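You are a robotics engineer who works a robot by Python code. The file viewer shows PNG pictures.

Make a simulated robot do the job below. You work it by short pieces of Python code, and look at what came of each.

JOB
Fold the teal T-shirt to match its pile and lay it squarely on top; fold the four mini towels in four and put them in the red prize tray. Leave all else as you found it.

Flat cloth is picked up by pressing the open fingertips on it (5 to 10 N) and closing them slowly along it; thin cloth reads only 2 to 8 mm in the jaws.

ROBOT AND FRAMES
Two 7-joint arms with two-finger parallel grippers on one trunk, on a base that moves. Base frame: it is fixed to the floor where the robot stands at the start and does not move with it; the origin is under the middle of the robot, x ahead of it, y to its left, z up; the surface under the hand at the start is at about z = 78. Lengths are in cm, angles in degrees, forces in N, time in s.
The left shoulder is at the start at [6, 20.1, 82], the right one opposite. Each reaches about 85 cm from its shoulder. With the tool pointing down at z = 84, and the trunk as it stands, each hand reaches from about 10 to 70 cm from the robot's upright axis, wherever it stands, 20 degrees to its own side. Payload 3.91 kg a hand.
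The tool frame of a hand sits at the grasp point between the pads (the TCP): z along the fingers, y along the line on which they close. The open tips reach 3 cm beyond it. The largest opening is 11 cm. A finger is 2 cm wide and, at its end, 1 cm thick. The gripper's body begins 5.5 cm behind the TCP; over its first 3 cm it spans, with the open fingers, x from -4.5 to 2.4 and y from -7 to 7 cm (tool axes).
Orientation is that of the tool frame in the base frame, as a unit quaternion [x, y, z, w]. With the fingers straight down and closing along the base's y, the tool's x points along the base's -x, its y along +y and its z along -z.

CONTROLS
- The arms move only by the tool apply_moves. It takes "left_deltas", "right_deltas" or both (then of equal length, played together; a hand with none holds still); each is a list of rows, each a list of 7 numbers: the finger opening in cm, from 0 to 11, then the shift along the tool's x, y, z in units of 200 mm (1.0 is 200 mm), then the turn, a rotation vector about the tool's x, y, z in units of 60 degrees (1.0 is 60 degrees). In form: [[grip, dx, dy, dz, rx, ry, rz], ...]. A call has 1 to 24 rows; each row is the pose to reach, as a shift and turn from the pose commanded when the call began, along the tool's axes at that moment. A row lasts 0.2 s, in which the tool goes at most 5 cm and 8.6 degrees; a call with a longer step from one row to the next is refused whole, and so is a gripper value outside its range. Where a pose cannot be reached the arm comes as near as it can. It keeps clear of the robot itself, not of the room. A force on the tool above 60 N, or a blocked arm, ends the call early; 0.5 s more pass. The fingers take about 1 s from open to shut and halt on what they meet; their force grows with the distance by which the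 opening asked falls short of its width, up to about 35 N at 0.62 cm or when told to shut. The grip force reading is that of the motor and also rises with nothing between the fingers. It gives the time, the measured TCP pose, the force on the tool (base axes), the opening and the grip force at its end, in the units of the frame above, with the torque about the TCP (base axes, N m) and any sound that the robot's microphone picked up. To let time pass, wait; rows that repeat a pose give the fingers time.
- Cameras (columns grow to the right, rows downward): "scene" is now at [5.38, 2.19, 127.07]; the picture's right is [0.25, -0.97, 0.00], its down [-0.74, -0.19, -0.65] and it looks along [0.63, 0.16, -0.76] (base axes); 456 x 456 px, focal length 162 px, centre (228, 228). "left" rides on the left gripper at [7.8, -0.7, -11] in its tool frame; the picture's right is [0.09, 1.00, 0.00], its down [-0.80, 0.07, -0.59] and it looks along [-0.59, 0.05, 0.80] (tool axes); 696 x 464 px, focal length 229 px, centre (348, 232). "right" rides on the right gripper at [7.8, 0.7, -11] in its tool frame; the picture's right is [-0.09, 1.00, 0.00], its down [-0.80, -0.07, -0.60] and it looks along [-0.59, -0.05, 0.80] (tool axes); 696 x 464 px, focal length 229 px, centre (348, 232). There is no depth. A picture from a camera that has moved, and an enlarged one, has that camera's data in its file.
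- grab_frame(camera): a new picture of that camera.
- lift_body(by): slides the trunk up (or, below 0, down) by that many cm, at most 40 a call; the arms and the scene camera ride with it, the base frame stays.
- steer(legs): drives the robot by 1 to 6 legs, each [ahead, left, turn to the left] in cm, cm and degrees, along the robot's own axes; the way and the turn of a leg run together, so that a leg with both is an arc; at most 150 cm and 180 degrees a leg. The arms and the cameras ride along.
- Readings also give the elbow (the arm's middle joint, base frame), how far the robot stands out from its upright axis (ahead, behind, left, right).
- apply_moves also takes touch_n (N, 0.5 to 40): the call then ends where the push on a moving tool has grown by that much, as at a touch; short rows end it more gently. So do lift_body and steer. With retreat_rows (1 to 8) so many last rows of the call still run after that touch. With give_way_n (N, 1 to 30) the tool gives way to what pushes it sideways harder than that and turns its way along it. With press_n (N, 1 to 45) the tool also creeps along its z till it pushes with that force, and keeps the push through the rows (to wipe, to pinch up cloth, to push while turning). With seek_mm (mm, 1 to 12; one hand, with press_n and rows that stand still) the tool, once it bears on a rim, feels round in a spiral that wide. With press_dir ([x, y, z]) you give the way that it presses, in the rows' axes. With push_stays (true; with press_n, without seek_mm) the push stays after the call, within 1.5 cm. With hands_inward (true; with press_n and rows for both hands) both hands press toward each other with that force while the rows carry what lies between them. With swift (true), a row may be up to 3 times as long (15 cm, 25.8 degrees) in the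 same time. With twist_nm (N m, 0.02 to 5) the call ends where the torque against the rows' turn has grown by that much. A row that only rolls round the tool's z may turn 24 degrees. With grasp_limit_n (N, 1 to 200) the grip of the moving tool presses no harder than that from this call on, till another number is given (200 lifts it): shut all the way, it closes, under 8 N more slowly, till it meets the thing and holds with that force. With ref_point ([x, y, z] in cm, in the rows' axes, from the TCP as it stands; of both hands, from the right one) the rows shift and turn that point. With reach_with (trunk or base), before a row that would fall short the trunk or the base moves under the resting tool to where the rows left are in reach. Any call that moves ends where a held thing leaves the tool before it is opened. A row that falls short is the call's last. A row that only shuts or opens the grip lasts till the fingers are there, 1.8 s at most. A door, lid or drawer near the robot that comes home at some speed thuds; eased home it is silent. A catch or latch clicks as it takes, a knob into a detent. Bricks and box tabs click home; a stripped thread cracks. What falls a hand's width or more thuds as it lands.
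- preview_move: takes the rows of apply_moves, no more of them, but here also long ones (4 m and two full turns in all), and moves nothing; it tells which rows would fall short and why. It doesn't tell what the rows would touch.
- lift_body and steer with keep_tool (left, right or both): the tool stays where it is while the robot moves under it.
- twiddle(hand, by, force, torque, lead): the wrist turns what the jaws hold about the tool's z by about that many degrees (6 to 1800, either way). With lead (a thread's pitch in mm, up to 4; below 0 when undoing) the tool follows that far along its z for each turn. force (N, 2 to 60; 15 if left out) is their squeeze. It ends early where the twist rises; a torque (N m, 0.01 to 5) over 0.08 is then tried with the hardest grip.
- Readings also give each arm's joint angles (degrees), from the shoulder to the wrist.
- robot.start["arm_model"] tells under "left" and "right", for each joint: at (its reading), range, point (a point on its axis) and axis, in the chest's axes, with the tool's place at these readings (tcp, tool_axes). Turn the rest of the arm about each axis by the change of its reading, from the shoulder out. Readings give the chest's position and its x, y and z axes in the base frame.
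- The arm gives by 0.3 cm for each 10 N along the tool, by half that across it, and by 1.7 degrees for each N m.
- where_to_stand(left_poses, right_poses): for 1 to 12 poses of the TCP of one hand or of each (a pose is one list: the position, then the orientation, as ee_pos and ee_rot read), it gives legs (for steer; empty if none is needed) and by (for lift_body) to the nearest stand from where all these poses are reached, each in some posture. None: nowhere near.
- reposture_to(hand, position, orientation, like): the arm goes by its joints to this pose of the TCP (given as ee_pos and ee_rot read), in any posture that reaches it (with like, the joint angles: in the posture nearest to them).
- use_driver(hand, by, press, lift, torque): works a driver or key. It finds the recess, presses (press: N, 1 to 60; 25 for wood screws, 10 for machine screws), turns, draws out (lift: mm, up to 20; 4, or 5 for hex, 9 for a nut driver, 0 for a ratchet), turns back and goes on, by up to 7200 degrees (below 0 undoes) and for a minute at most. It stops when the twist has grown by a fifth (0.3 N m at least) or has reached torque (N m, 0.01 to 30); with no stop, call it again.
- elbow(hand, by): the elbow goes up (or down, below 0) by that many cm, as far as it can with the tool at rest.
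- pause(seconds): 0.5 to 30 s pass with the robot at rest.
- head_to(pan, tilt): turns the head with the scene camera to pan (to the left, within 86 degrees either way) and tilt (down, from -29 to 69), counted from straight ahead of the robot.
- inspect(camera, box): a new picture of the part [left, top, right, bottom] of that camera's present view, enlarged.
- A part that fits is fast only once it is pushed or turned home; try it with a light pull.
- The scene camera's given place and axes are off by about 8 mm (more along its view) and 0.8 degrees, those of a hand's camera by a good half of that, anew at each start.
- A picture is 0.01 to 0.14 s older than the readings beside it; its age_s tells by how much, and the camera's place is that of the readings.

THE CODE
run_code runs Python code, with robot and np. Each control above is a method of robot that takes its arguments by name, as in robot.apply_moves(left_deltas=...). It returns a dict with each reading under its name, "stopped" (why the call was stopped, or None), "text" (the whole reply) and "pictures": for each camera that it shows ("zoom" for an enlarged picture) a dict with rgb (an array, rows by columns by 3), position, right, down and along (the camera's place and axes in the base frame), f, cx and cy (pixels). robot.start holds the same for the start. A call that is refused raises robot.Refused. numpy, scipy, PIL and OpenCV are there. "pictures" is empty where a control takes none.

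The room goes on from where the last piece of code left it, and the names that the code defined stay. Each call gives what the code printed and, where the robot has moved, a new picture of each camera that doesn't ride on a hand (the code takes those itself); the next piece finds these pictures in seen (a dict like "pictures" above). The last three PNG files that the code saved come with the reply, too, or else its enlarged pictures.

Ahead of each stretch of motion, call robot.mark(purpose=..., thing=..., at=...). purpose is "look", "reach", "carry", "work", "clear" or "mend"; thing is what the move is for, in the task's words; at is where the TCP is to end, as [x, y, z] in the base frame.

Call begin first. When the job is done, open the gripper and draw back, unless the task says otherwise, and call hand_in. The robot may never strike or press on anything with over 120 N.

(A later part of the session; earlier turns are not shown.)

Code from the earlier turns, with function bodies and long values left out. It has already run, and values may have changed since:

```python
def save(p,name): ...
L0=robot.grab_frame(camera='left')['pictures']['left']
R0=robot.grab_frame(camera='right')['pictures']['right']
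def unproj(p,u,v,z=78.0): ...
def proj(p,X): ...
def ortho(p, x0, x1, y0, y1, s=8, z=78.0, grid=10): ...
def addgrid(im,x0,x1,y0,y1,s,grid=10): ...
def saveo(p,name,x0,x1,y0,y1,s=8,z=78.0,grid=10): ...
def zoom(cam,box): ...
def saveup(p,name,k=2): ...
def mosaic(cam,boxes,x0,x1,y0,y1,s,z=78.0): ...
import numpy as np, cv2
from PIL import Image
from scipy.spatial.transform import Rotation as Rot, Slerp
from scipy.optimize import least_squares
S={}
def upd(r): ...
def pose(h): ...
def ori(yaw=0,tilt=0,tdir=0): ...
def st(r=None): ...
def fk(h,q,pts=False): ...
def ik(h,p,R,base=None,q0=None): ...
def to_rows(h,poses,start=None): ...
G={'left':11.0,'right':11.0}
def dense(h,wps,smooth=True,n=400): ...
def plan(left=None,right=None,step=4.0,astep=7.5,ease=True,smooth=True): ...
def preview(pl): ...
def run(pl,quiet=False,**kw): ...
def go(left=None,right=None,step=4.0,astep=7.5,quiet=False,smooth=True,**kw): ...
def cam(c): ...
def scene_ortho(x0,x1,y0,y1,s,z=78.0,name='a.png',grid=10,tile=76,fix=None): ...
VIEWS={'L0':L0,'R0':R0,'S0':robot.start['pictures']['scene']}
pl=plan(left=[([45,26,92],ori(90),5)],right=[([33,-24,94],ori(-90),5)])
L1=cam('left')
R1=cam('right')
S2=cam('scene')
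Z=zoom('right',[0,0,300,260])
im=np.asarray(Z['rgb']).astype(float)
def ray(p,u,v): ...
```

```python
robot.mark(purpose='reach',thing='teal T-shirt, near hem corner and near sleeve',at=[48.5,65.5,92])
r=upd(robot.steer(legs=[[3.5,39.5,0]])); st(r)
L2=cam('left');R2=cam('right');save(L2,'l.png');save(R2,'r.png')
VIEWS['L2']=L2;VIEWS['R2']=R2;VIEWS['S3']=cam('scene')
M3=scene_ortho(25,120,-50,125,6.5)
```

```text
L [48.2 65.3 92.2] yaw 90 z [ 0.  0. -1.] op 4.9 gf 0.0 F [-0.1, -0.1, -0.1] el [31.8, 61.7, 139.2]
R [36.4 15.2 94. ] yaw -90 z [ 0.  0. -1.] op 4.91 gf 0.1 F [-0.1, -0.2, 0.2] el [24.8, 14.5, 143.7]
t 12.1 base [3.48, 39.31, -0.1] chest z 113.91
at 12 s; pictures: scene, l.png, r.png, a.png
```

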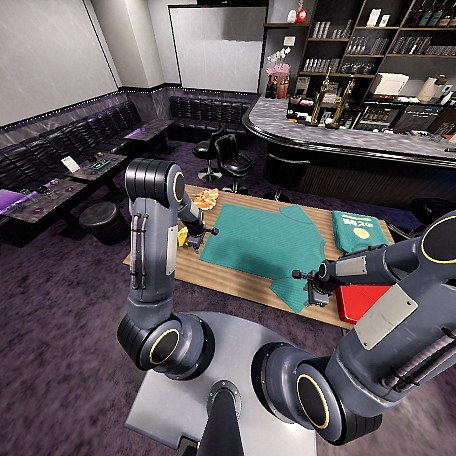

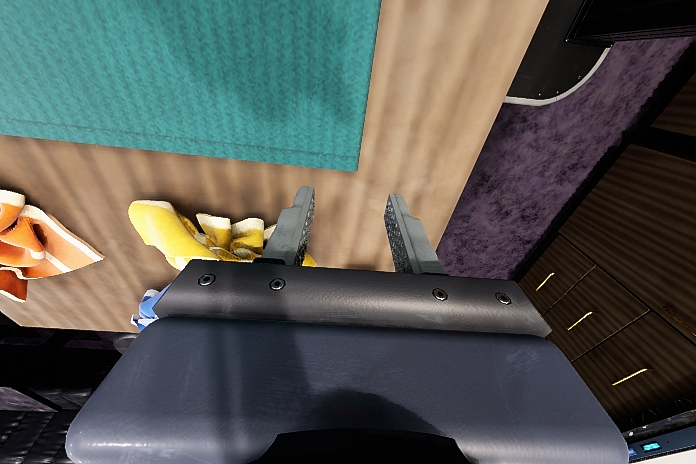

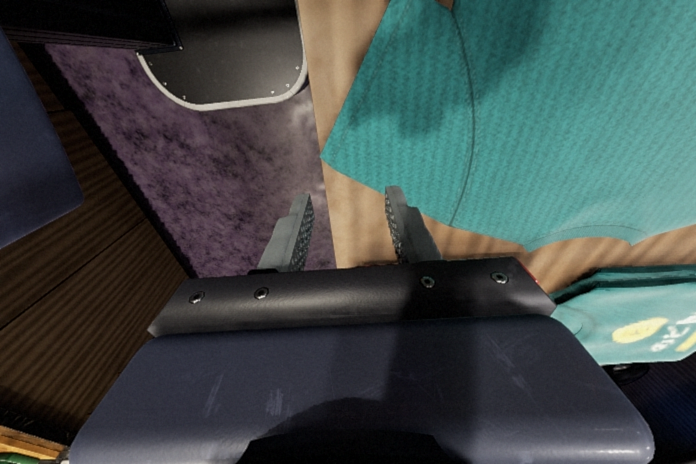

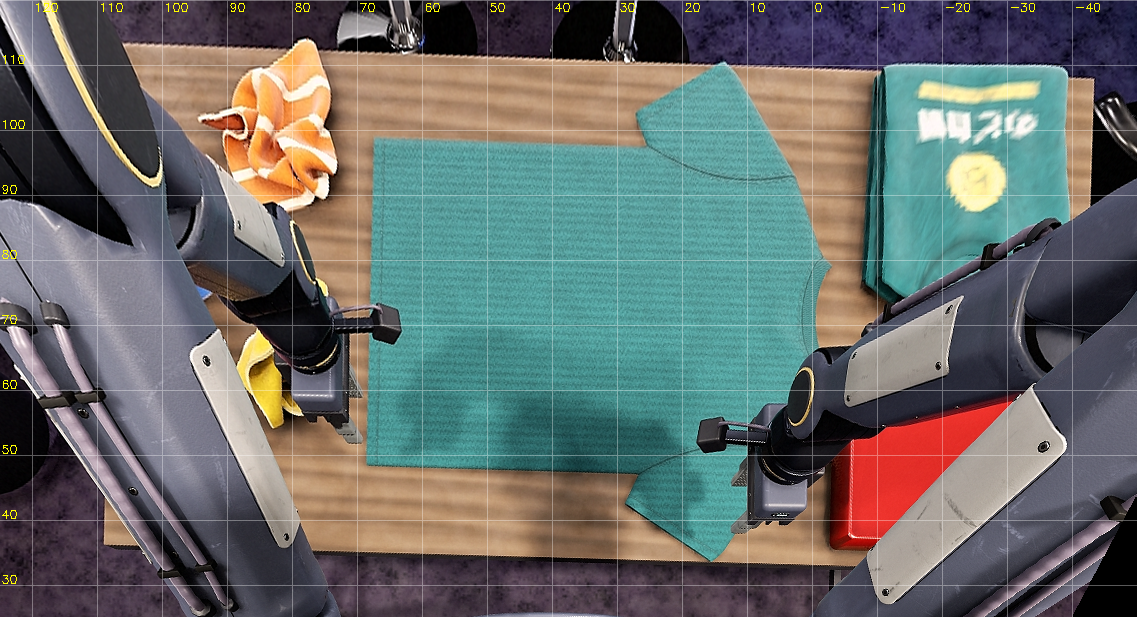

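```python
obs=[]
def addpx(v,c,d,w=1.0):
    for k,uv in d.items(): obs.append((VIEWS[v],c,k,np.array(uv,float)+.5,w))
def addor(v,d,s,x1,y1,w=0.3):
    for k,(c,r) in d.items():
        uv,_=proj(VIEWS[v],[x1-(r+.5)/s,y1-(c+.5)/s,78]); obs.append((VIEWS[v],'scene',k,uv,w))
addpx('L0','left',dict(A=(562,218),C=(30,10),D=(232,144),E=(223,182),F=(30,194),G=(50,270),H=(104,325)),1.3)
addpx('L1','left',dict(C=(508,26),D=(374,174),E=(336,150),B=(75,331)),1.3)
addpx('L2','left',dict(A=(357,171)),1.3)
addpx('R0','right',dict(E=(616,67),F=(392,126),G=(350,223)),1.5)
addpx('R2','right',dict(C=(320,157),F=(450,225),G=(530,253),H=(634,246),E=(453,10)),1.5)
addor('S0',dict(A=(281,461),B=(287,101),C=(663,567),D=(567,501),E=(582,470),F=(745,449),G=(789,357),H=(791,246),I=(672,19),J=(576,73),K=(592,114)),7,115,110,.4)
addor('S2',dict(A=(361,461),B=(368,133),C=(714,559),D=(623,499),E=(637,471),F=(787,449),I=(723,58),J=(632,105),K=(643,143)),6.5,120,125)
addor('S3',dict(A=(367,464),B=(374,139),C=(712,561),D=(626,504),E=(640,474),H=(831,266),I=(724,62),J=(636,114),K=(647,148)),6.5,120,125)
def corr(p,e):
    M=np.array([p['right'],p['down'],p['along']],float).T
    M2=M@Rot.from_rotvec(np.radians(e[:3])).as_matrix()
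    return {**p,'position':np.array(p['position'])+M@e[3:],'right':M2[:,0],'down':M2[:,1],'along':M2[:,2]}
def solve():
    keys=sorted({o[2] for o in obs}); cams=['scene','left','right']
    x0=np.r_[np.zeros(18),78,np.concatenate([unproj(*[(o[0],*o[3]) for o in obs if o[2]==k][0])[:2] for k in keys])]
    sig=np.r_[[.6]*3,.5,.5,.8,[.35]*3,.3,.3,.4,[.35]*3,.3,.3,.4]
    def f(x):
        res=[]
        for p,c,k,uv,w in obs:
            i=cams.index(c);j=keys.index(k)
            res+=list((proj(corr(p,x[6*i:6*i+6]),[*x[19+2*j:21+2*j],x[18]])[0]-uv)/w)
        return np.r_[res,x[:18]/sig,(x[18]-ZT[0])/ZT[1]]
    s=least_squares(f,x0,loss='soft_l1'); x=s.x
    print('rms',np.sqrt(np.mean(s.fun**2)),'z',x[18])
    return {c:x[6*i:6*i+6] for i,c in enumerate(cams)},{k:x[19+2*j:21+2*j] for j,k in enumerate(keys)}
ZT=(78,.6)
CAL,PT=solve()
for k,v in {**CAL,**PT}.items(): print(k,np.round(v,2))
```

```text
rms 0.6584322399963451 z 78.24724060422952
scene [-0.52  0.17 -0.65  0.18  0.06  0.16]
left [-0.15  0.25 -0.34 -0.32 -0.06 -0.05]
right [ 0.31 -0.22  0.05 -0.03  0.05  0.07]
A [47.29 67.29]
B [96.54 66.46]
C [33.2  14.49]
D [41.96 27.85]
E [46.48 25.78]
F [50.02  3.03]
G [63.21 -3.13]
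H [78.56 -3.28]
I [109.14  13.37]
J [101.34  26.79]
K [95.95 25.  ]
at 12 s; pictures: none, as the robot has not moved
```

```python
def cam(c): return corr(robot.grab_frame(camera=c)['pictures'][c],CAL[c])
def zoom(c,box): return corr(robot.inspect(camera=c,box=[int(b) for b in box])['pictures']['zoom'],CAL[c])
def hands(name='h.png',box=(174,40,522,300),k=1.0,which=('left','right')):
    ims=[]
    for h in which:
        z=zoom(h,box); im=np.asarray(z['rgb']).astype(np.uint8)[::-1,::-1]
        ims.append(cv2.resize(im,None,fx=k,fy=k,interpolation=cv2.INTER_AREA) if k!=1 else im)
    Image.fromarray(np.hstack(ims)).save(name)
robot.mark(purpose='reach',thing='teal T-shirt, near hem corner and near sleeve',at=[50.5,66,81.2])
r=go(left=[([50.5,65.9,82.2],ori(89),5)],right=[([36.9,15.2,82.2],ori(-79),5)],step=3)
hands(box=(0,0,696,464),k=.9)
```

```text
L [50.5 65.9 82.2] yaw 89 z [ 0.  0. -1.] op 4.9 gf 0.1 F [-0.1, -0.1, 0.0] el [38.2, 62.6, 131.4]
R [36.9 15.3 82.2] yaw -79 z [ 0.  0. -1.] op 4.91 gf 0.0 F [0.0, 0.1, 0.1] el [36.3, 15.21, 134.0]
t 13.5 base [3.47, 39.33, -0.1] chest z 113.91
  > left joints allow a turn about the tool's z of: [300.0, -140.0]
  > right joints allow a turn about the tool's z of: [180.0, -360.0]
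at 13 s; pictures: scene, h.png
```

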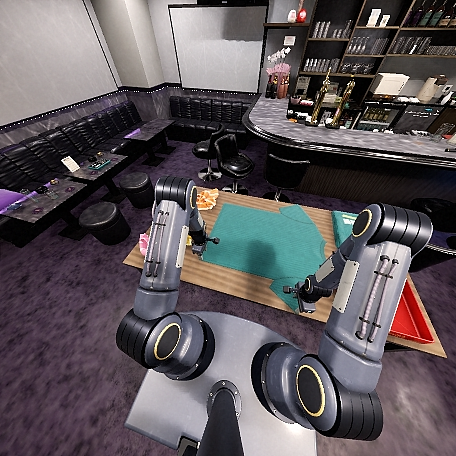

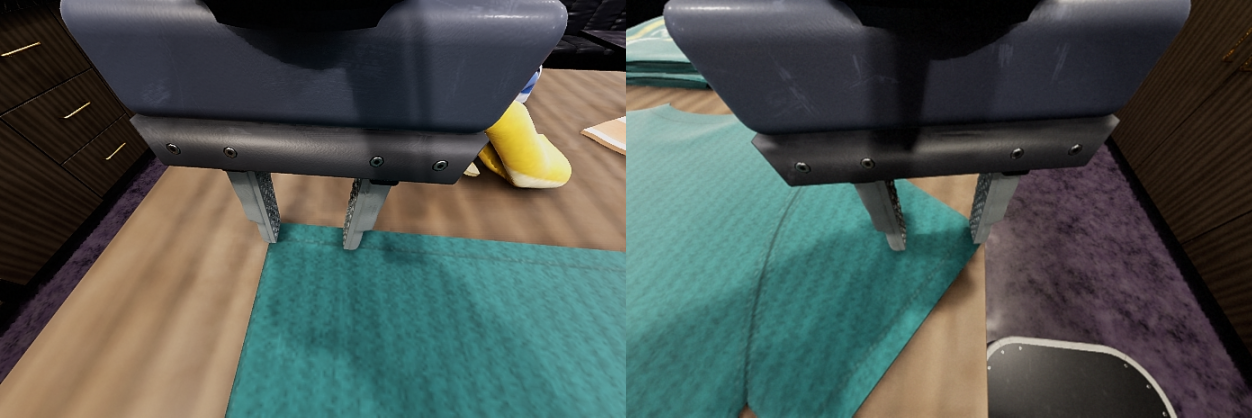

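```python
def pinch(spec,press=7,n=8,wait=4,quiet=False):
    """spec: hand -> world shift of the TCP during closing"""
    kw={}
    for h,sh in spec.items():
        p,R=pose(h); g0=G[h]; rows=[(p,R,g0)]*wait
        for i in range(1,n+3):
            rows.append((p+np.array(sh,float)*np.clip((i-1)/n,0,1),R,g0*max(0,1-i/n)))
        kw[h+'_deltas']=to_rows(h,rows); G[h]=0
    r=upd(robot.apply_moves(**kw,press_n=press))
    if not quiet: st(r)
    return r
robot.mark(purpose='work',thing='teal T-shirt: pinch near hem corner and sleeve',at=[52.7,66,81.2])
r=pinch({'left':[2.2,0,0],'right':[2.15,.4,0]})
hands(k=.9)
```

```text
L [52.6 65.9 81.2] yaw 89 z [ 0.  0. -1.] op 0.54 gf 3.3 F [-2.1, 0.3, 7.9] el [39.1, 62.3, 129.8]
R [39.1 15.7 81.2] yaw -79 z [-0.  0. -1.] op 0.3 gf 35.1 F [-1.5, -0.2, 7.7] el [37.1, 15.4, 133.0]
t 17.3 base [3.47, 39.32, -0.1] chest z 113.91
  > left joints allow a turn about the tool's z of: [300.0, -140.0]
  > right joints allow a turn about the tool's z of: [170.0, -320.0]
at 17 s; pictures: scene, h.png
```

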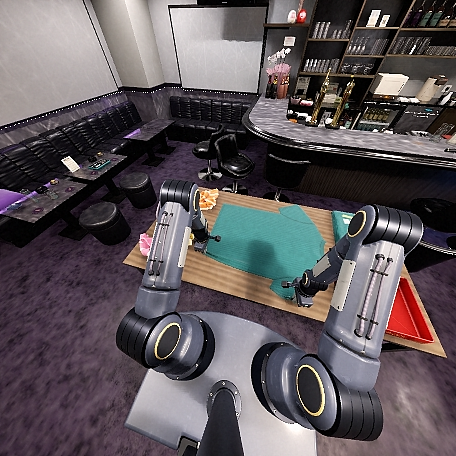

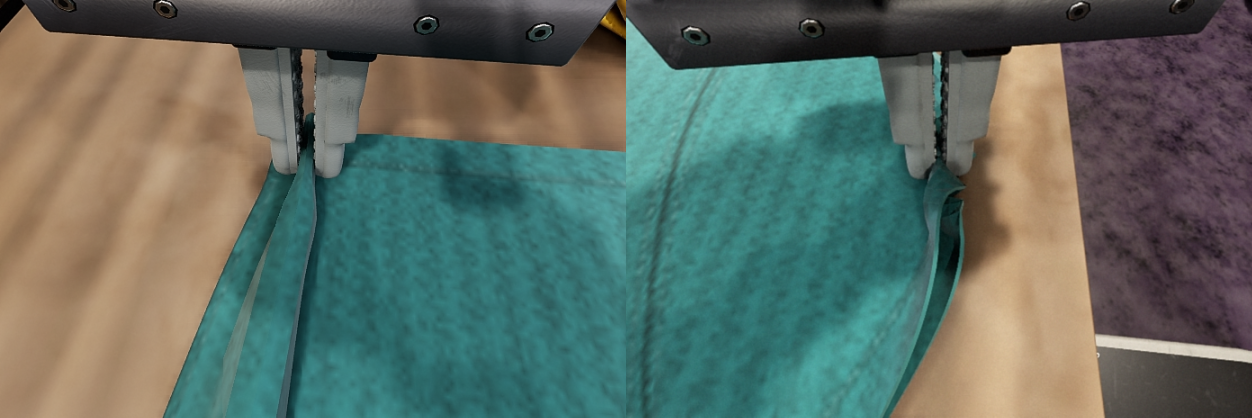

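```python
ZC=81.2
robot.mark(purpose='work',thing='teal T-shirt: fold near side over',at=[58,65.8,85.7])
def arcw(p0,p1,h,ths,Rf):
    p0=np.array(p0,float);p1=np.array(p1,float);out=[]
    for th in ths:
        s=(1-np.cos(np.radians(th)))/2
        p=p0+(p1-p0)*s; p[2]+=h*np.sin(np.radians(th)); out.append((p,Rf(th),0))
    return out
Lp0=[52.6,65.9,ZC];Lp1=[63.2,65.7,ZC+1.3];Rp0=[39.1,15.7,ZC];Rp1=[75,15.1,ZC+1.3]
RfL=lambda th:ori(89,40*max(0,th-45)/135,180); RfR=lambda th:ori(-79-22*th/180,40*max(0,th-45)/135,180)
r=go(left=arcw(Lp0,Lp1,4.0,[22,45,68,90],RfL),right=arcw(Rp0,Rp1,13.5,[22,45,68,90],RfR),step=2.2)
hands(box=(0,0,696,464),k=.9)
M=scene_ortho(25,115,-10,80,9)
```

```text
L [57.9 65.8 85.6] yaw 89 z [-0.23 -0.   -0.97] op 0.35 gf 35.0 F [-0.2, -0.4, -0.1] el [40.4, 61.0, 127.4]
R [57.  15.4 95.2] yaw -90 z [-0.23 -0.   -0.97] op 0.3 gf 35.6 F [0.0, 0.1, -0.2] el [36.4, 16.4, 134.1]
t 20.5 base [3.47, 39.32, -0.1] chest z 113.94
  > left joints allow a turn about the tool's z of: [280.0, -110.0]
  > right joints allow a turn about the tool's z of: [120.0, -290.0]
at 21 s; pictures: scene, h.png, a.png
```

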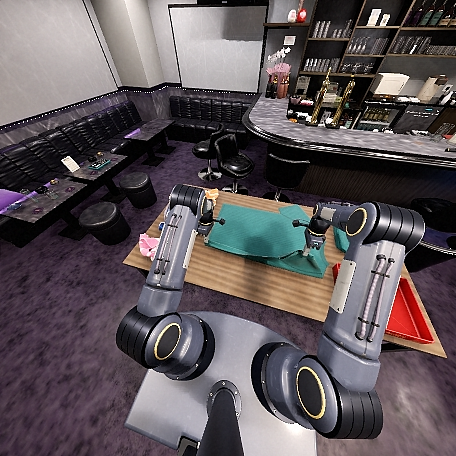

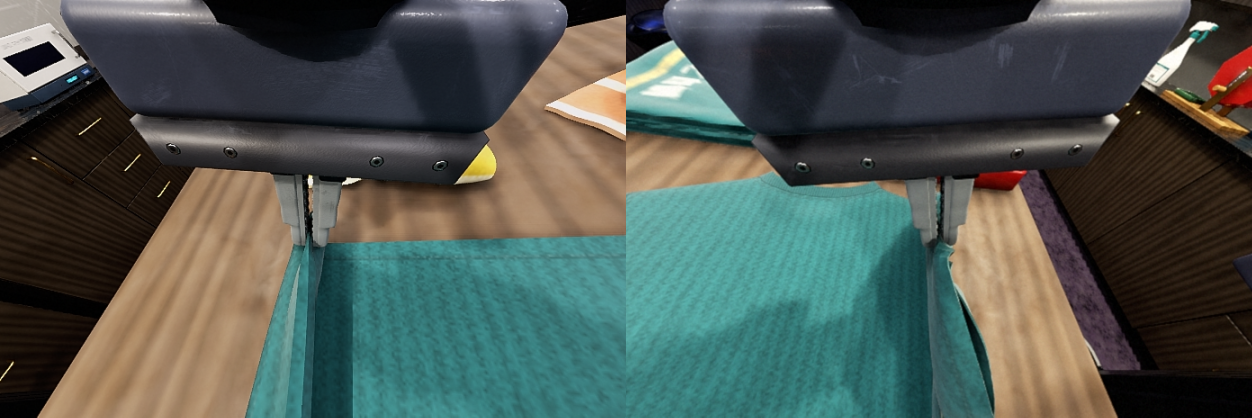

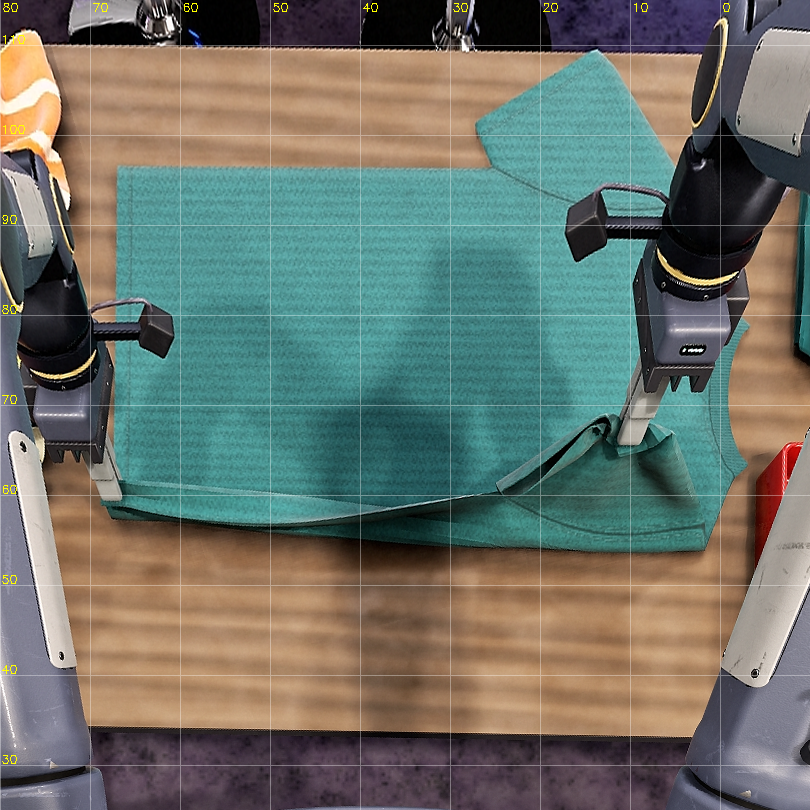

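```python
robot.mark(purpose='work',thing='teal T-shirt: fold near side over',at=[63.2,65.7,82.5])
r=upd(robot.steer(legs=[[20,0,0]],keep_tool='both')); st(r)
pl=plan(left=arcw(Lp0,Lp1,4.0,[112,135,158,180],RfL),right=arcw(Rp0,Rp1,13.5,[112,135,158,180],RfR),step=2.2)
r=preview(pl)
```

```text
L [58.1 66.  85.7] yaw 89 z [-0.24 -0.   -0.97] op 0.35 gf 35.0 F [-0.2, -0.5, 0.2] el [55.2, 62.3, 135.8]
R [57.2 15.6 95.3] yaw -90 z [-0.23 -0.   -0.97] op 0.3 gf 34.6 F [-0.1, 0.3, -0.3] el [46.8, 14.8, 142.8]
t 25.8 base [23.66, 39.44, 0.4] chest z 113.93
13 rows: every row is in reach
at 26 s; pictures: scene
```

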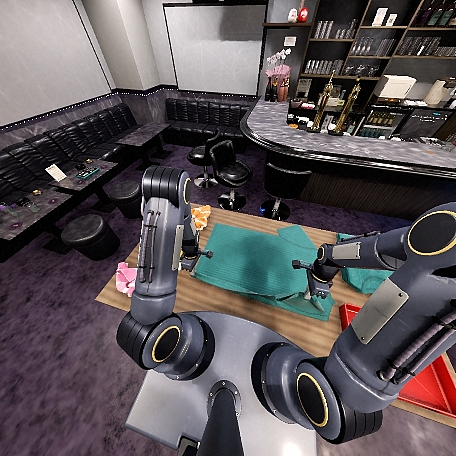

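```python
def T(wps): return [(np.array(w[0],float)-3*w[1].as_matrix()[:,2],w[1],w[2] if len(w)>2 else None) for w in wps]
def tip(h):
    p,R=pose(h); return p+3*R.as_matrix()[:,2]
ZT0=78.2
Lp0=[52.6,65.9,ZT0];Lp1=[63.2,65.7,ZT0+1.8];Rp0=[39.1,15.7,ZT0];Rp1=[75,15.1,ZT0+2.0]
r=go(left=T(arcw(Lp0,Lp1,3.7,[112,135,158,180],RfL)),right=T(arcw(Rp0,Rp1,13,[112,135,158,180],RfR)),step=2.2)
hands(box=(0,0,696,464),k=.9)
M=scene_ortho(40,115,-10,80,9)
```

```text
L [65.2 65.7 82.3] yaw 89 z [-0.64 -0.   -0.77] op 0.35 gf 35.1 F [-0.4, -0.4, 0.3] el [61.7, 60.3, 124.3]
R [77.  15.1 82.5] yaw -104 z [-0.64 -0.   -0.77] op 0.3 gf 34.6 F [-0.5, 0.3, -0.1] el [63.5, 17.6, 114.8]
t 29.3 base [23.65, 39.44, 0.4] chest z 113.94
  > left joints allow a turn about the tool's z of: [290.0, -120.0]
  > right joints allow a turn about the tool's z of: [80.0, -280.0]
at 29 s; pictures: scene, h.png, a.png
```

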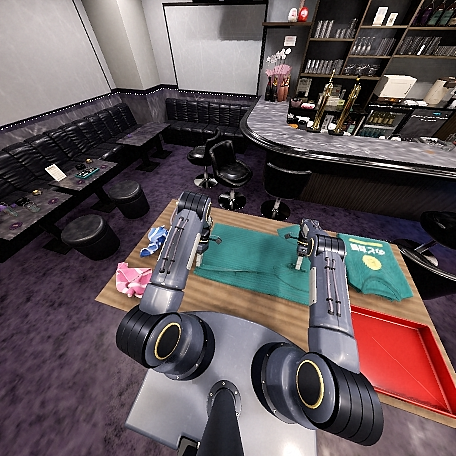

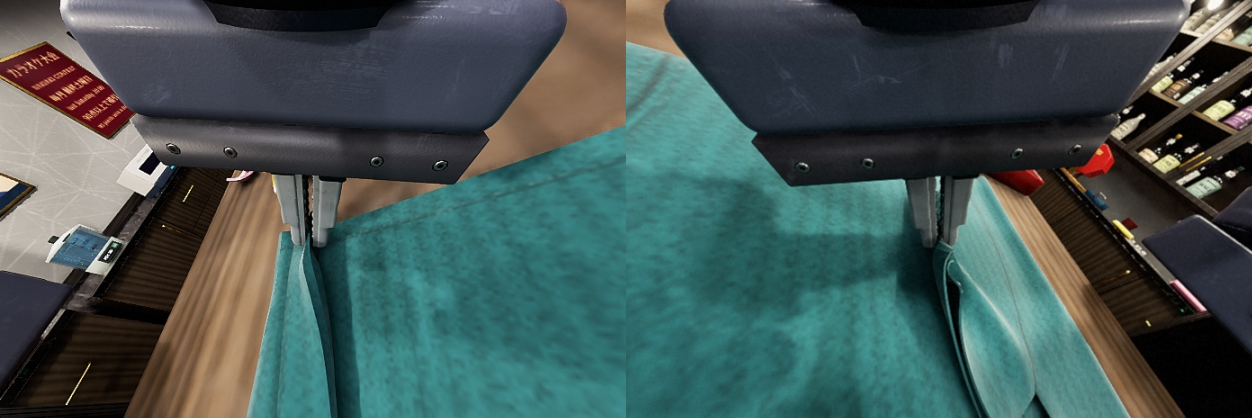

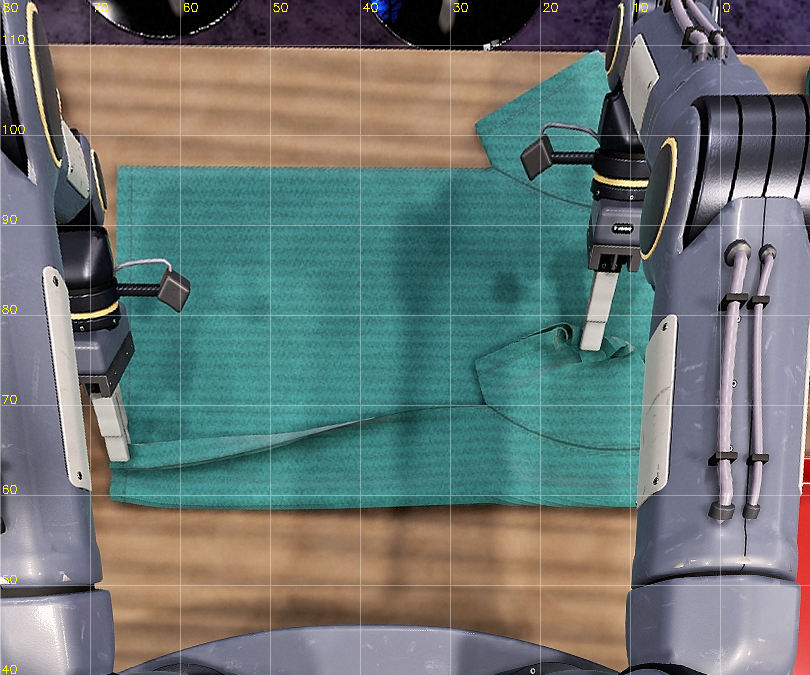

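```python
robot.mark(purpose='clear',thing='teal T-shirt',at=[74,65.7,91])
def rel(h,d,g):
    p,R=pose(h); return (p+np.array(d,float),R,g)
pl={h:[rel(h,[0,0,.3],2),rel(h,[0,0,.6],3.5),rel(h,[0,0,.8],3.5),rel(h,[.5,0,1],3.5),rel(h,[1.5,0,1.2],3.5),rel(h,[3,0,1.6],3.5),rel(h,[4.5,0,2.5],3.5),rel(h,[6,0,4.5],3.5),rel(h,[6.5,0,7],3.5),rel(h,[6.5,0,9],3.5)] for h in('left','right')}
r=run(pl)
hands(box=(0,0,696,464),k=.9)
M=scene_ortho(40,115,-10,80,9)
```

```text
L [69.6 65.7 84.8] yaw 89 z [-0.64 -0.   -0.77] op 3.46 gf 0.1 F [-0.3, -0.2, 0.2] el [61.9, 60.4, 123.6]
R [80.1 15.1 84. ] yaw -104 z [-0.64 -0.   -0.76] op 3.5 gf 0.0 F [-0.2, -0.1, -0.2] el [63.0, 17.2, 108.3]
t 31.4 base [23.65, 39.44, 0.4] chest z 113.93
  > right hand out of reach, approached as far as the arm can: row 7 (row 7: joint 4, 6 at its end (1 is at the shoulder); short by 1.8 cm and 0.0 degrees)
  > left joints allow a turn about the tool's z of: [280.0, -120.0]
  > right joints allow a turn about the tool's z of: [70.0, -270.0]
at 31 s; pictures: scene, h.png, a.png
```

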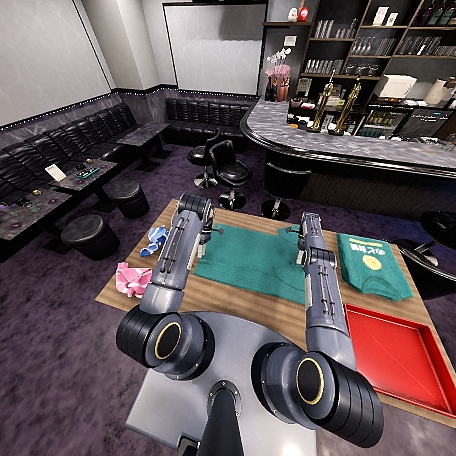

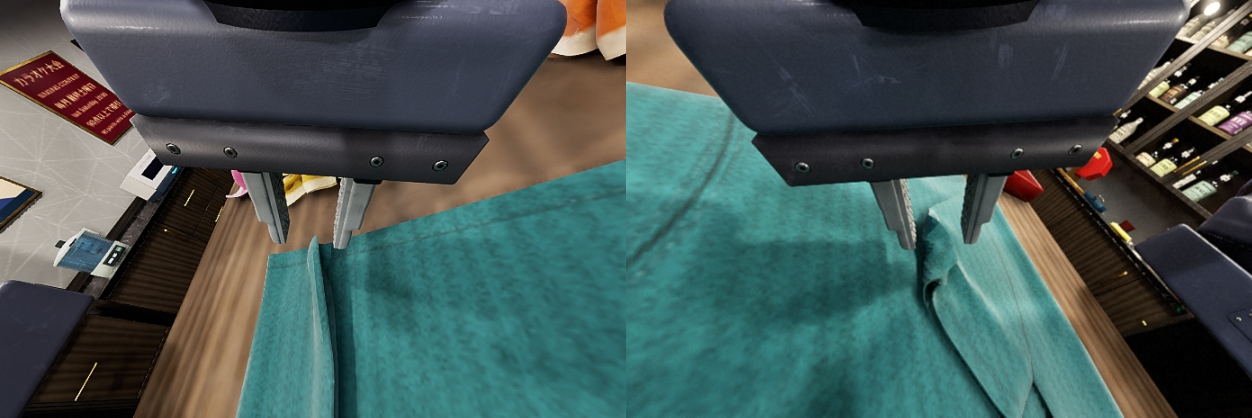

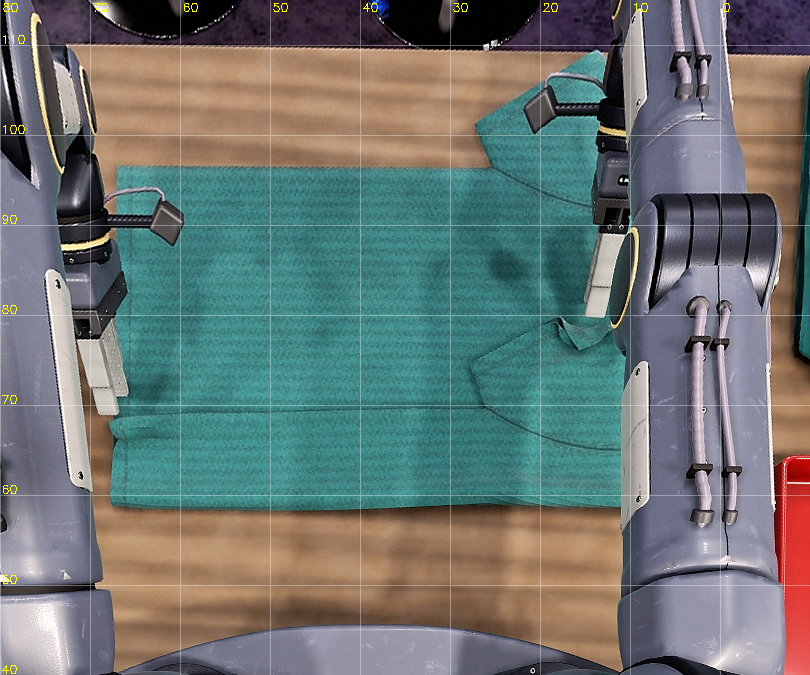

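```python
ims=[]
for h,b in(('left',(520,0,696,232)),('right',(0,0,176,232))):
    z=zoom(h,b); im=np.asarray(z['rgb']).astype(float); im=(255*(im/255)**.55).astype(np.uint8).copy()
    bx,by=S['robot x, y, heading'][:2]
    for zz in(78,84,90):
        for x,y in[(-11,-9),(-11,9),(19.5,0),(14,-24),(14,24)]:
            if zz!=90 and x>0: continue
            uv,w=proj(z,[bx+x,by+y,zz]); cv2.circle(im,tuple(int(a) for a in uv),3,(255,0,0) if x<0 else (0,255,0),-1)
    ims.append(im[::-1,::-1])
Image.fromarray(np.hstack(ims)).save('a.png')
```

```text
at 31 s; pictures: a.png
```

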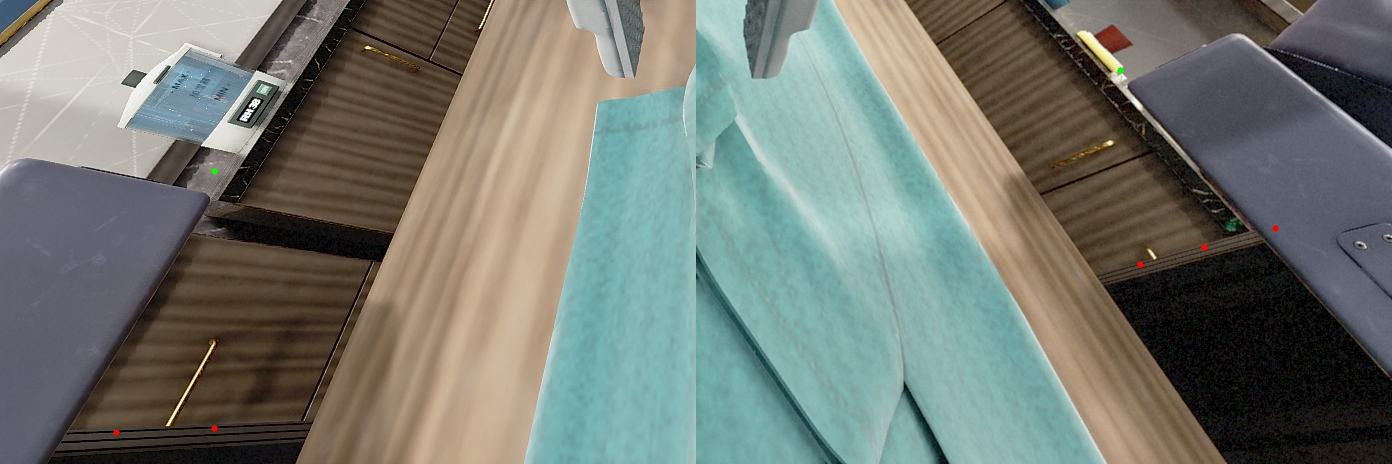

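```python
robot.mark(purpose='reach',thing='teal T-shirt, far hem corner and far sleeve',at=[93.7,65.2,81.2])
pl=plan(left=[([72,65.6,88],ori(89,25,180),4.1),([80,65.2,87],ori(90),4.1)],right=[([82,15,88],ori(-103,25,180),4.1),([91.8,14.1,87],ori(-102),4.1)])
r=preview(pl)
if 'every row' in r['text']:
    r=run(pl)
    r=upd(robot.steer(legs=[[14,-0.1,0]])); st(r)
    hands(box=(0,0,696,464),k=.9)
    M=scene_ortho(50,115,-10,80,9)
```

```text
7 rows: every row is in reach
L [80.  65.1 87. ] yaw 90 z [ 0.  0. -1.] op 4.06 gf 0.0 F [-0.2, 0.3, 0.1] el [58.9, 60.7, 130.6]
R [91.6 14.1 87.1] yaw -102 z [ 0. -0. -1.] op 4.1 gf 0.0 F [-0.1, 0.3, -0.3] el [62.8, 17.0, 120.3]
t 33.8 base [23.65, 39.44, 0.4] chest z 113.93
  > left joints allow a turn about the tool's z of: [290.0, -120.0]
  > right joints allow a turn about the tool's z of: [80.0, -280.0]
L [94.1 65.  87. ] yaw 90 z [ 0.  0. -1.] op 4.06 gf 0.0 F [-0.1, 0.0, 0.0] el [73.0, 60.6, 130.6]
R [105.7  14.   87. ] yaw -102 z [ 0. -0. -1.] op 4.1 gf 0.1 F [-0.2, 0.3, -0.3] el [76.8, 16.9, 120.3]
t 35.6 base [37.51, 39.23, 0.2] chest z 113.93
at 36 s; pictures: scene, h.png, a.png
```

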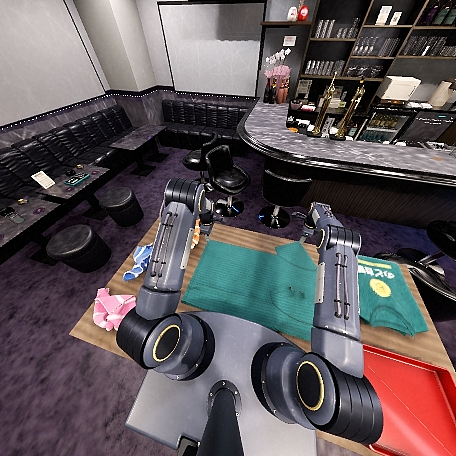

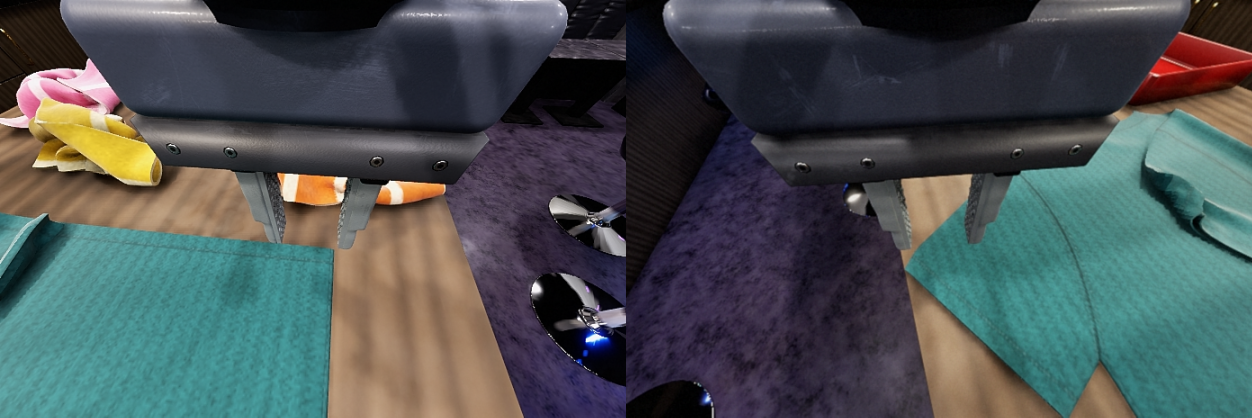

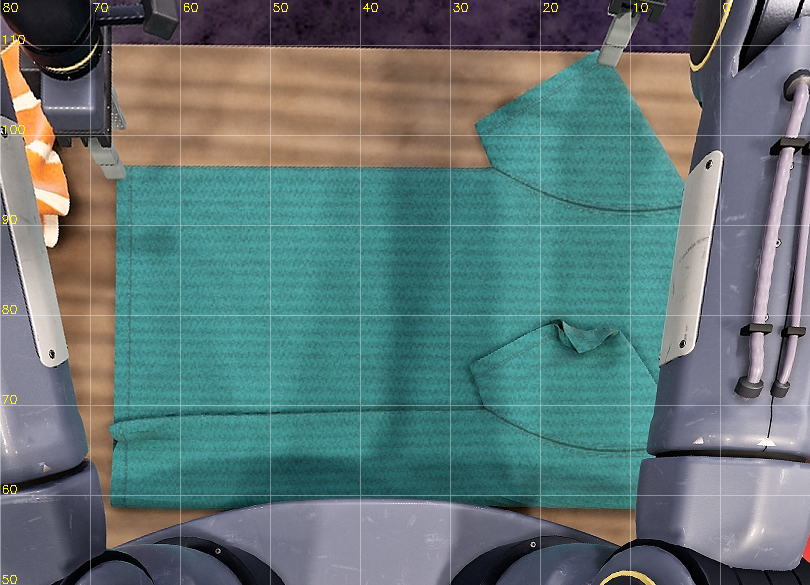

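```python
Lc=cam('left');Rc=cam('right')
B=unproj(Lc,324.9,187.3,78.3);I=unproj(Rc,386,166.2,78.3);print(B,I)
robot.mark(purpose='reach',thing='teal T-shirt, far hem corner and far sleeve',at=[B[0]-2.7,B[1]-1.3,81.2])
r=go(left=[([B[0]-2.7,B[1]-1.3,82.0],ori(90),4.1)],right=[([I[0]-3.0,I[1]+.6,82.0],ori(-102),4.1)],step=2.5,quiet=True)
robot.mark(purpose='work',thing='teal T-shirt: pinch far hem corner and sleeve',at=[B[0]-4.5,B[1]-1.3,81.2])
r=pinch({'left':[-1.8,0,0],'right':[-1.75,.35,0]},n=7)
hands(k=.9)
```

```text
[96.440752   66.70368719 78.3       ] [109.12157617  13.41467464  78.3       ]
L [92.1 65.4 81.2] yaw 90 z [ 0.01  0.   -1.  ] op 0.54 gf 7.8 F [2.1, -0.3, 8.8] el [74.5, 61.2, 127.5]
R [104.5  14.4  81.3] yaw -102 z [ 0.  0. -1.] op 0.22 gf 35.1 F [1.2, 0.2, 7.2] el [77.2, 16.9, 117.5]
t 40.2 base [37.51, 39.24, 0.2] chest z 113.94
  > left joints allow a turn about the tool's z of: [290.0, -120.0]
  > right joints allow a turn about the tool's z of: [80.0, -280.0]
at 40 s; pictures: scene, h.png
```

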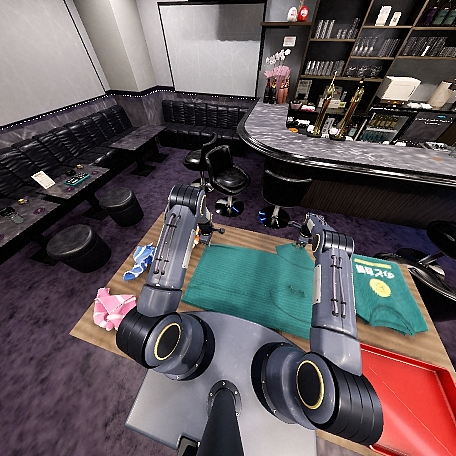

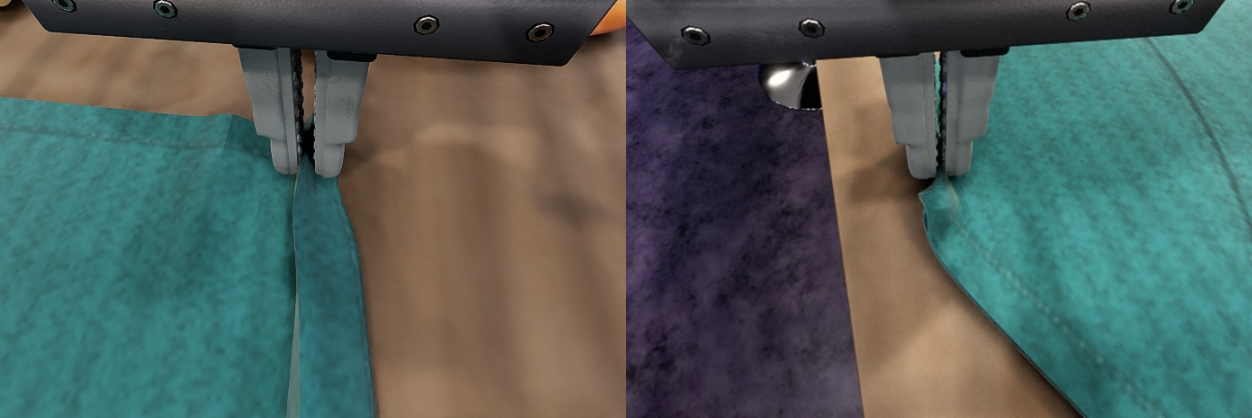

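```python
robot.mark(purpose='work',thing='teal T-shirt: fold far side over',at=[78.4,65.6,82.3])
Lp0=[92.1,65.4,ZT0];Lp1=[80.3,65.4,ZT0+1.8];Rp0=[104.5,14.4,ZT0];Rp1=[69.3,14.8,ZT0+2.4]
RfL=lambda th:ori(90,40*max(0,th-45)/135,0); RfR=lambda th:ori(-102+24*th/180,40*max(0,th-45)/135,0)
r=go(left=T(arcw(Lp0,Lp1,4.0,[22,45,68,90],RfL)),right=T(arcw(Rp0,Rp1,13.5,[22,45,68,90],RfR)),step=2.2)
if S['left_opening']>.1 and S['right_opening']>.1 and not r['stopped']:
    r=upd(robot.steer(legs=[[-18,0,0]],keep_tool='both')); st(r)
    pl=plan(left=T(arcw(Lp0,Lp1,4.0,[112,135,158,180],RfL)),right=T(arcw(Rp0,Rp1,13.5,[112,135,158,180],RfR)),step=2.2)
    r=preview(pl)
    if 'every row' in r['text']: r=run(pl)
hands(box=(0,0,696,464),k=.9)
M=scene_ortho(50,115,-10,80,9)
```

```text
L [85.3 65.4 85.7] yaw 90 z [ 0.22 -0.   -0.97] op 0.53 gf 7.3 F [0.0, -0.3, -0.1] el [69.6, 64.1, 135.1]
R [86.  14.6 95.5] yaw -90 z [ 0.22  0.   -0.97] op 0.22 gf 35.2 F [0.1, 0.3, 0.1] el [63.4, 15.2, 141.2]
t 43.2 base [37.51, 39.24, 0.2] chest z 113.93
  > left joints allow a turn about the tool's z of: [320.0, -160.0]
  > right joints allow a turn about the tool's z of: [140.0, -310.0]
L [85.4 65.4 85.7] yaw 90 z [ 0.22 -0.   -0.97] op 0.53 gf 7.4 F [-0.1, -0.2, -0.3] el [57.2, 61.2, 126.2]
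R [86.2 14.6 95.5] yaw -90 z [ 0.22 -0.   -0.97] op 0.22 gf 35.2 F [-0.1, 0.0, 0.0] el [54.5, 16.6, 131.7]
t 47.7 base [19.41, 39.38, 0.1] chest z 113.93
13 rows: every row is in reach
L [78.4 65.4 82.3] yaw 90 z [ 0.64 -0.   -0.77] op 0.51 gf 7.3 F [0.3, -0.2, -0.1] el [54.9, 70.2, 127.3]
R [67.4 14.7 82.9] yaw -75 z [ 0.64 -0.   -0.77] op 0.22 gf 35.1 F [-0.1, 0.2, -0.1] el [55.2, 14.3, 130.0]
t 51.5 base [19.41, 39.38, 0.1] chest z 113.98
  > left joints allow a turn about the tool's z of: [360.0, -230.0]
  > right joints allow a turn about the tool's z of: [230.0, -340.0]
at 52 s; pictures: scene, h.png, a.png
```

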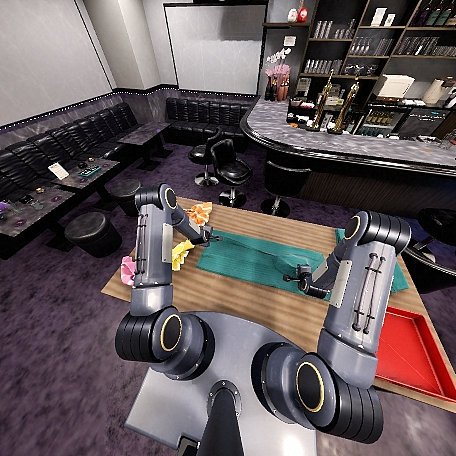

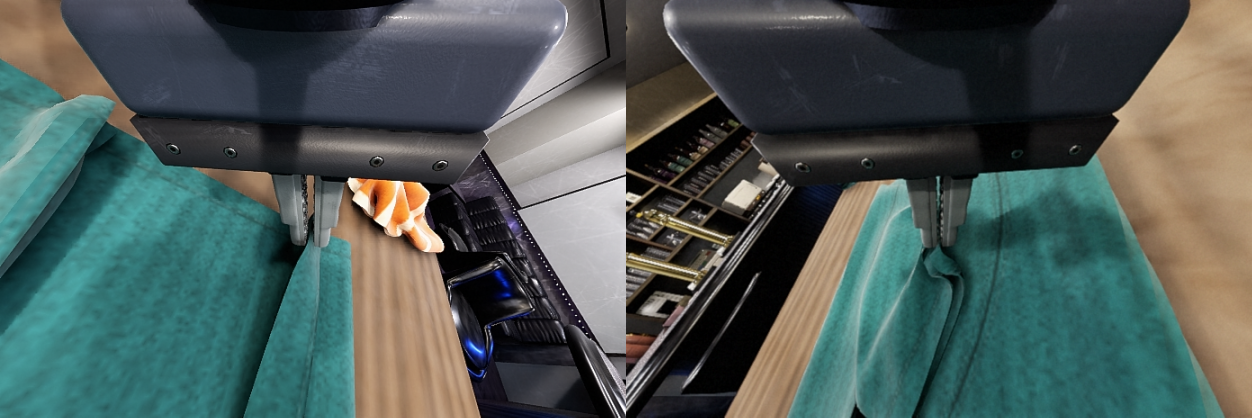

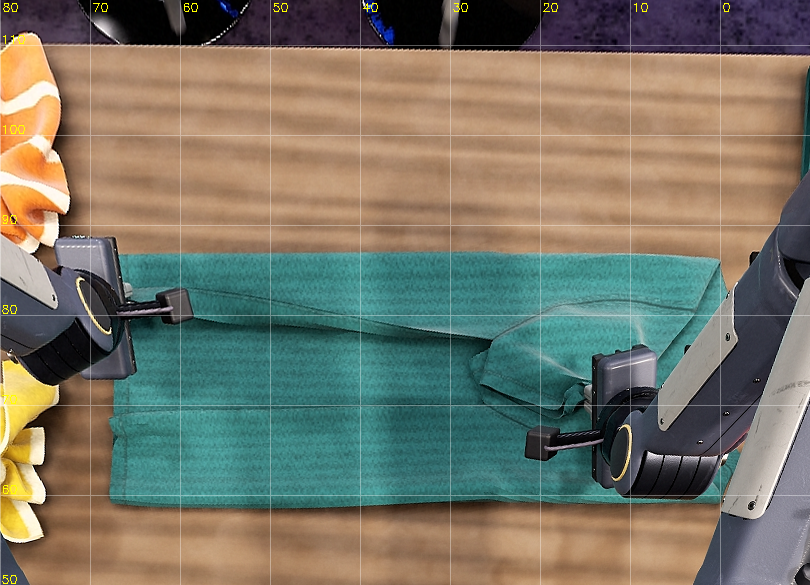

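```python
robot.mark(purpose='work',thing='teal T-shirt: fold far side over',at=[77,65.4,82.3])
seq=[([-.7,0,0],0),([-1.4,0,0],0),([-1.4,0,0],0),([-1.4,0,.3],2),([-1.4,0,.6],3.5),([-1.4,0,.8],3.5),([-2,0,1],3.5),([-3,0,1.2],3.5),([-4.5,0,1.6],3.5),([-6,0,2.5],3.5),([-7.3,0,4.5],3.5),([-8,0,7],3.5),([-8,0,9],3.5)]
pl={h:[rel(h,d,g) for d,g in seq] for h in('left','right')}
r=preview(pl)
r=run(pl)
hands(box=(0,0,696,464),k=.9)
M=scene_ortho(50,115,-10,80,9)
```

```text
13 rows: every row is in reach
L [70.3 65.4 91.3] yaw 90 z [ 0.64 -0.   -0.77] op 3.52 gf 0.1 F [0.6, -0.1, 0.0] el [48.1, 71.2, 136.5]
R [59.3 14.8 91.9] yaw -75 z [ 0.64 -0.   -0.77] op 3.54 gf 0.1 F [0.1, 0.2, -0.5] el [47.9, 12.7, 138.7]
t 55.0 base [19.41, 39.38, 0.1] chest z 113.95
  > left joints allow a turn about the tool's z of: [360.0, -230.0]
  > right joints allow a turn about the tool's z of: [230.0, -340.0]
at 55 s; pictures: scene, h.png, a.png
```

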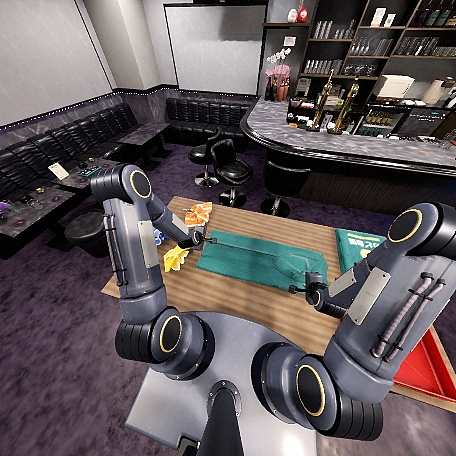

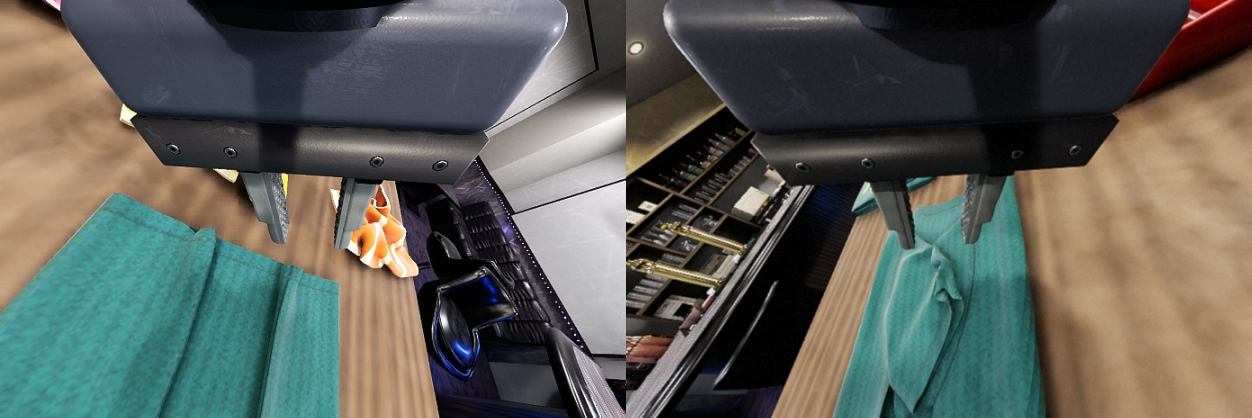

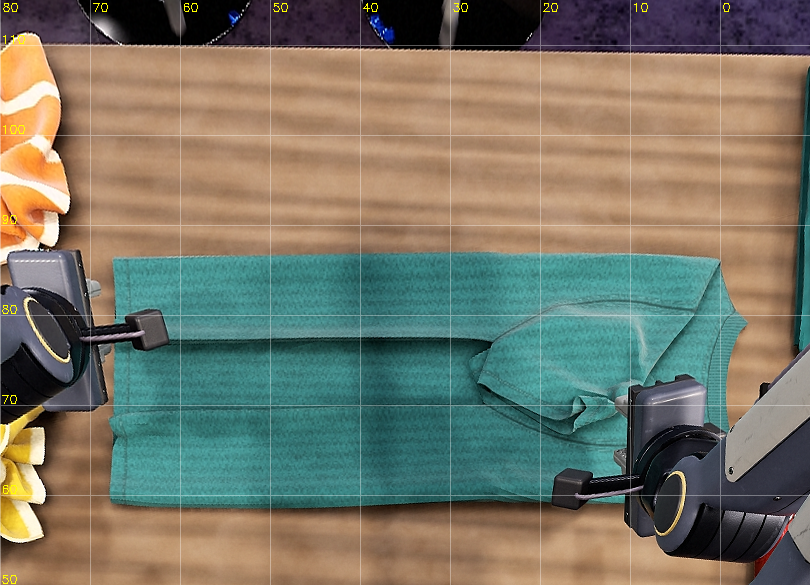

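```python
def szoom(X,size,name,k=2):
    p=cam('scene'); uv,_=proj(p,X); u,v=np.clip(uv,size/2,456-size/2)
    z=zoom('scene',[u-size/2,v-size/2,u+size/2,v+size/2]); 
    if name: saveup(z,name,k)
    return z
z=szoom([72,15,79],60,'a.png',1.6)
hands('h.png',box=(300,0,696,264),which=('right',),k=1.2)
hands('b.png',box=(300,0,696,264),which=('left',),k=1.2)
```

```text
at 55 s; pictures: a.png, h.png, b.png
```

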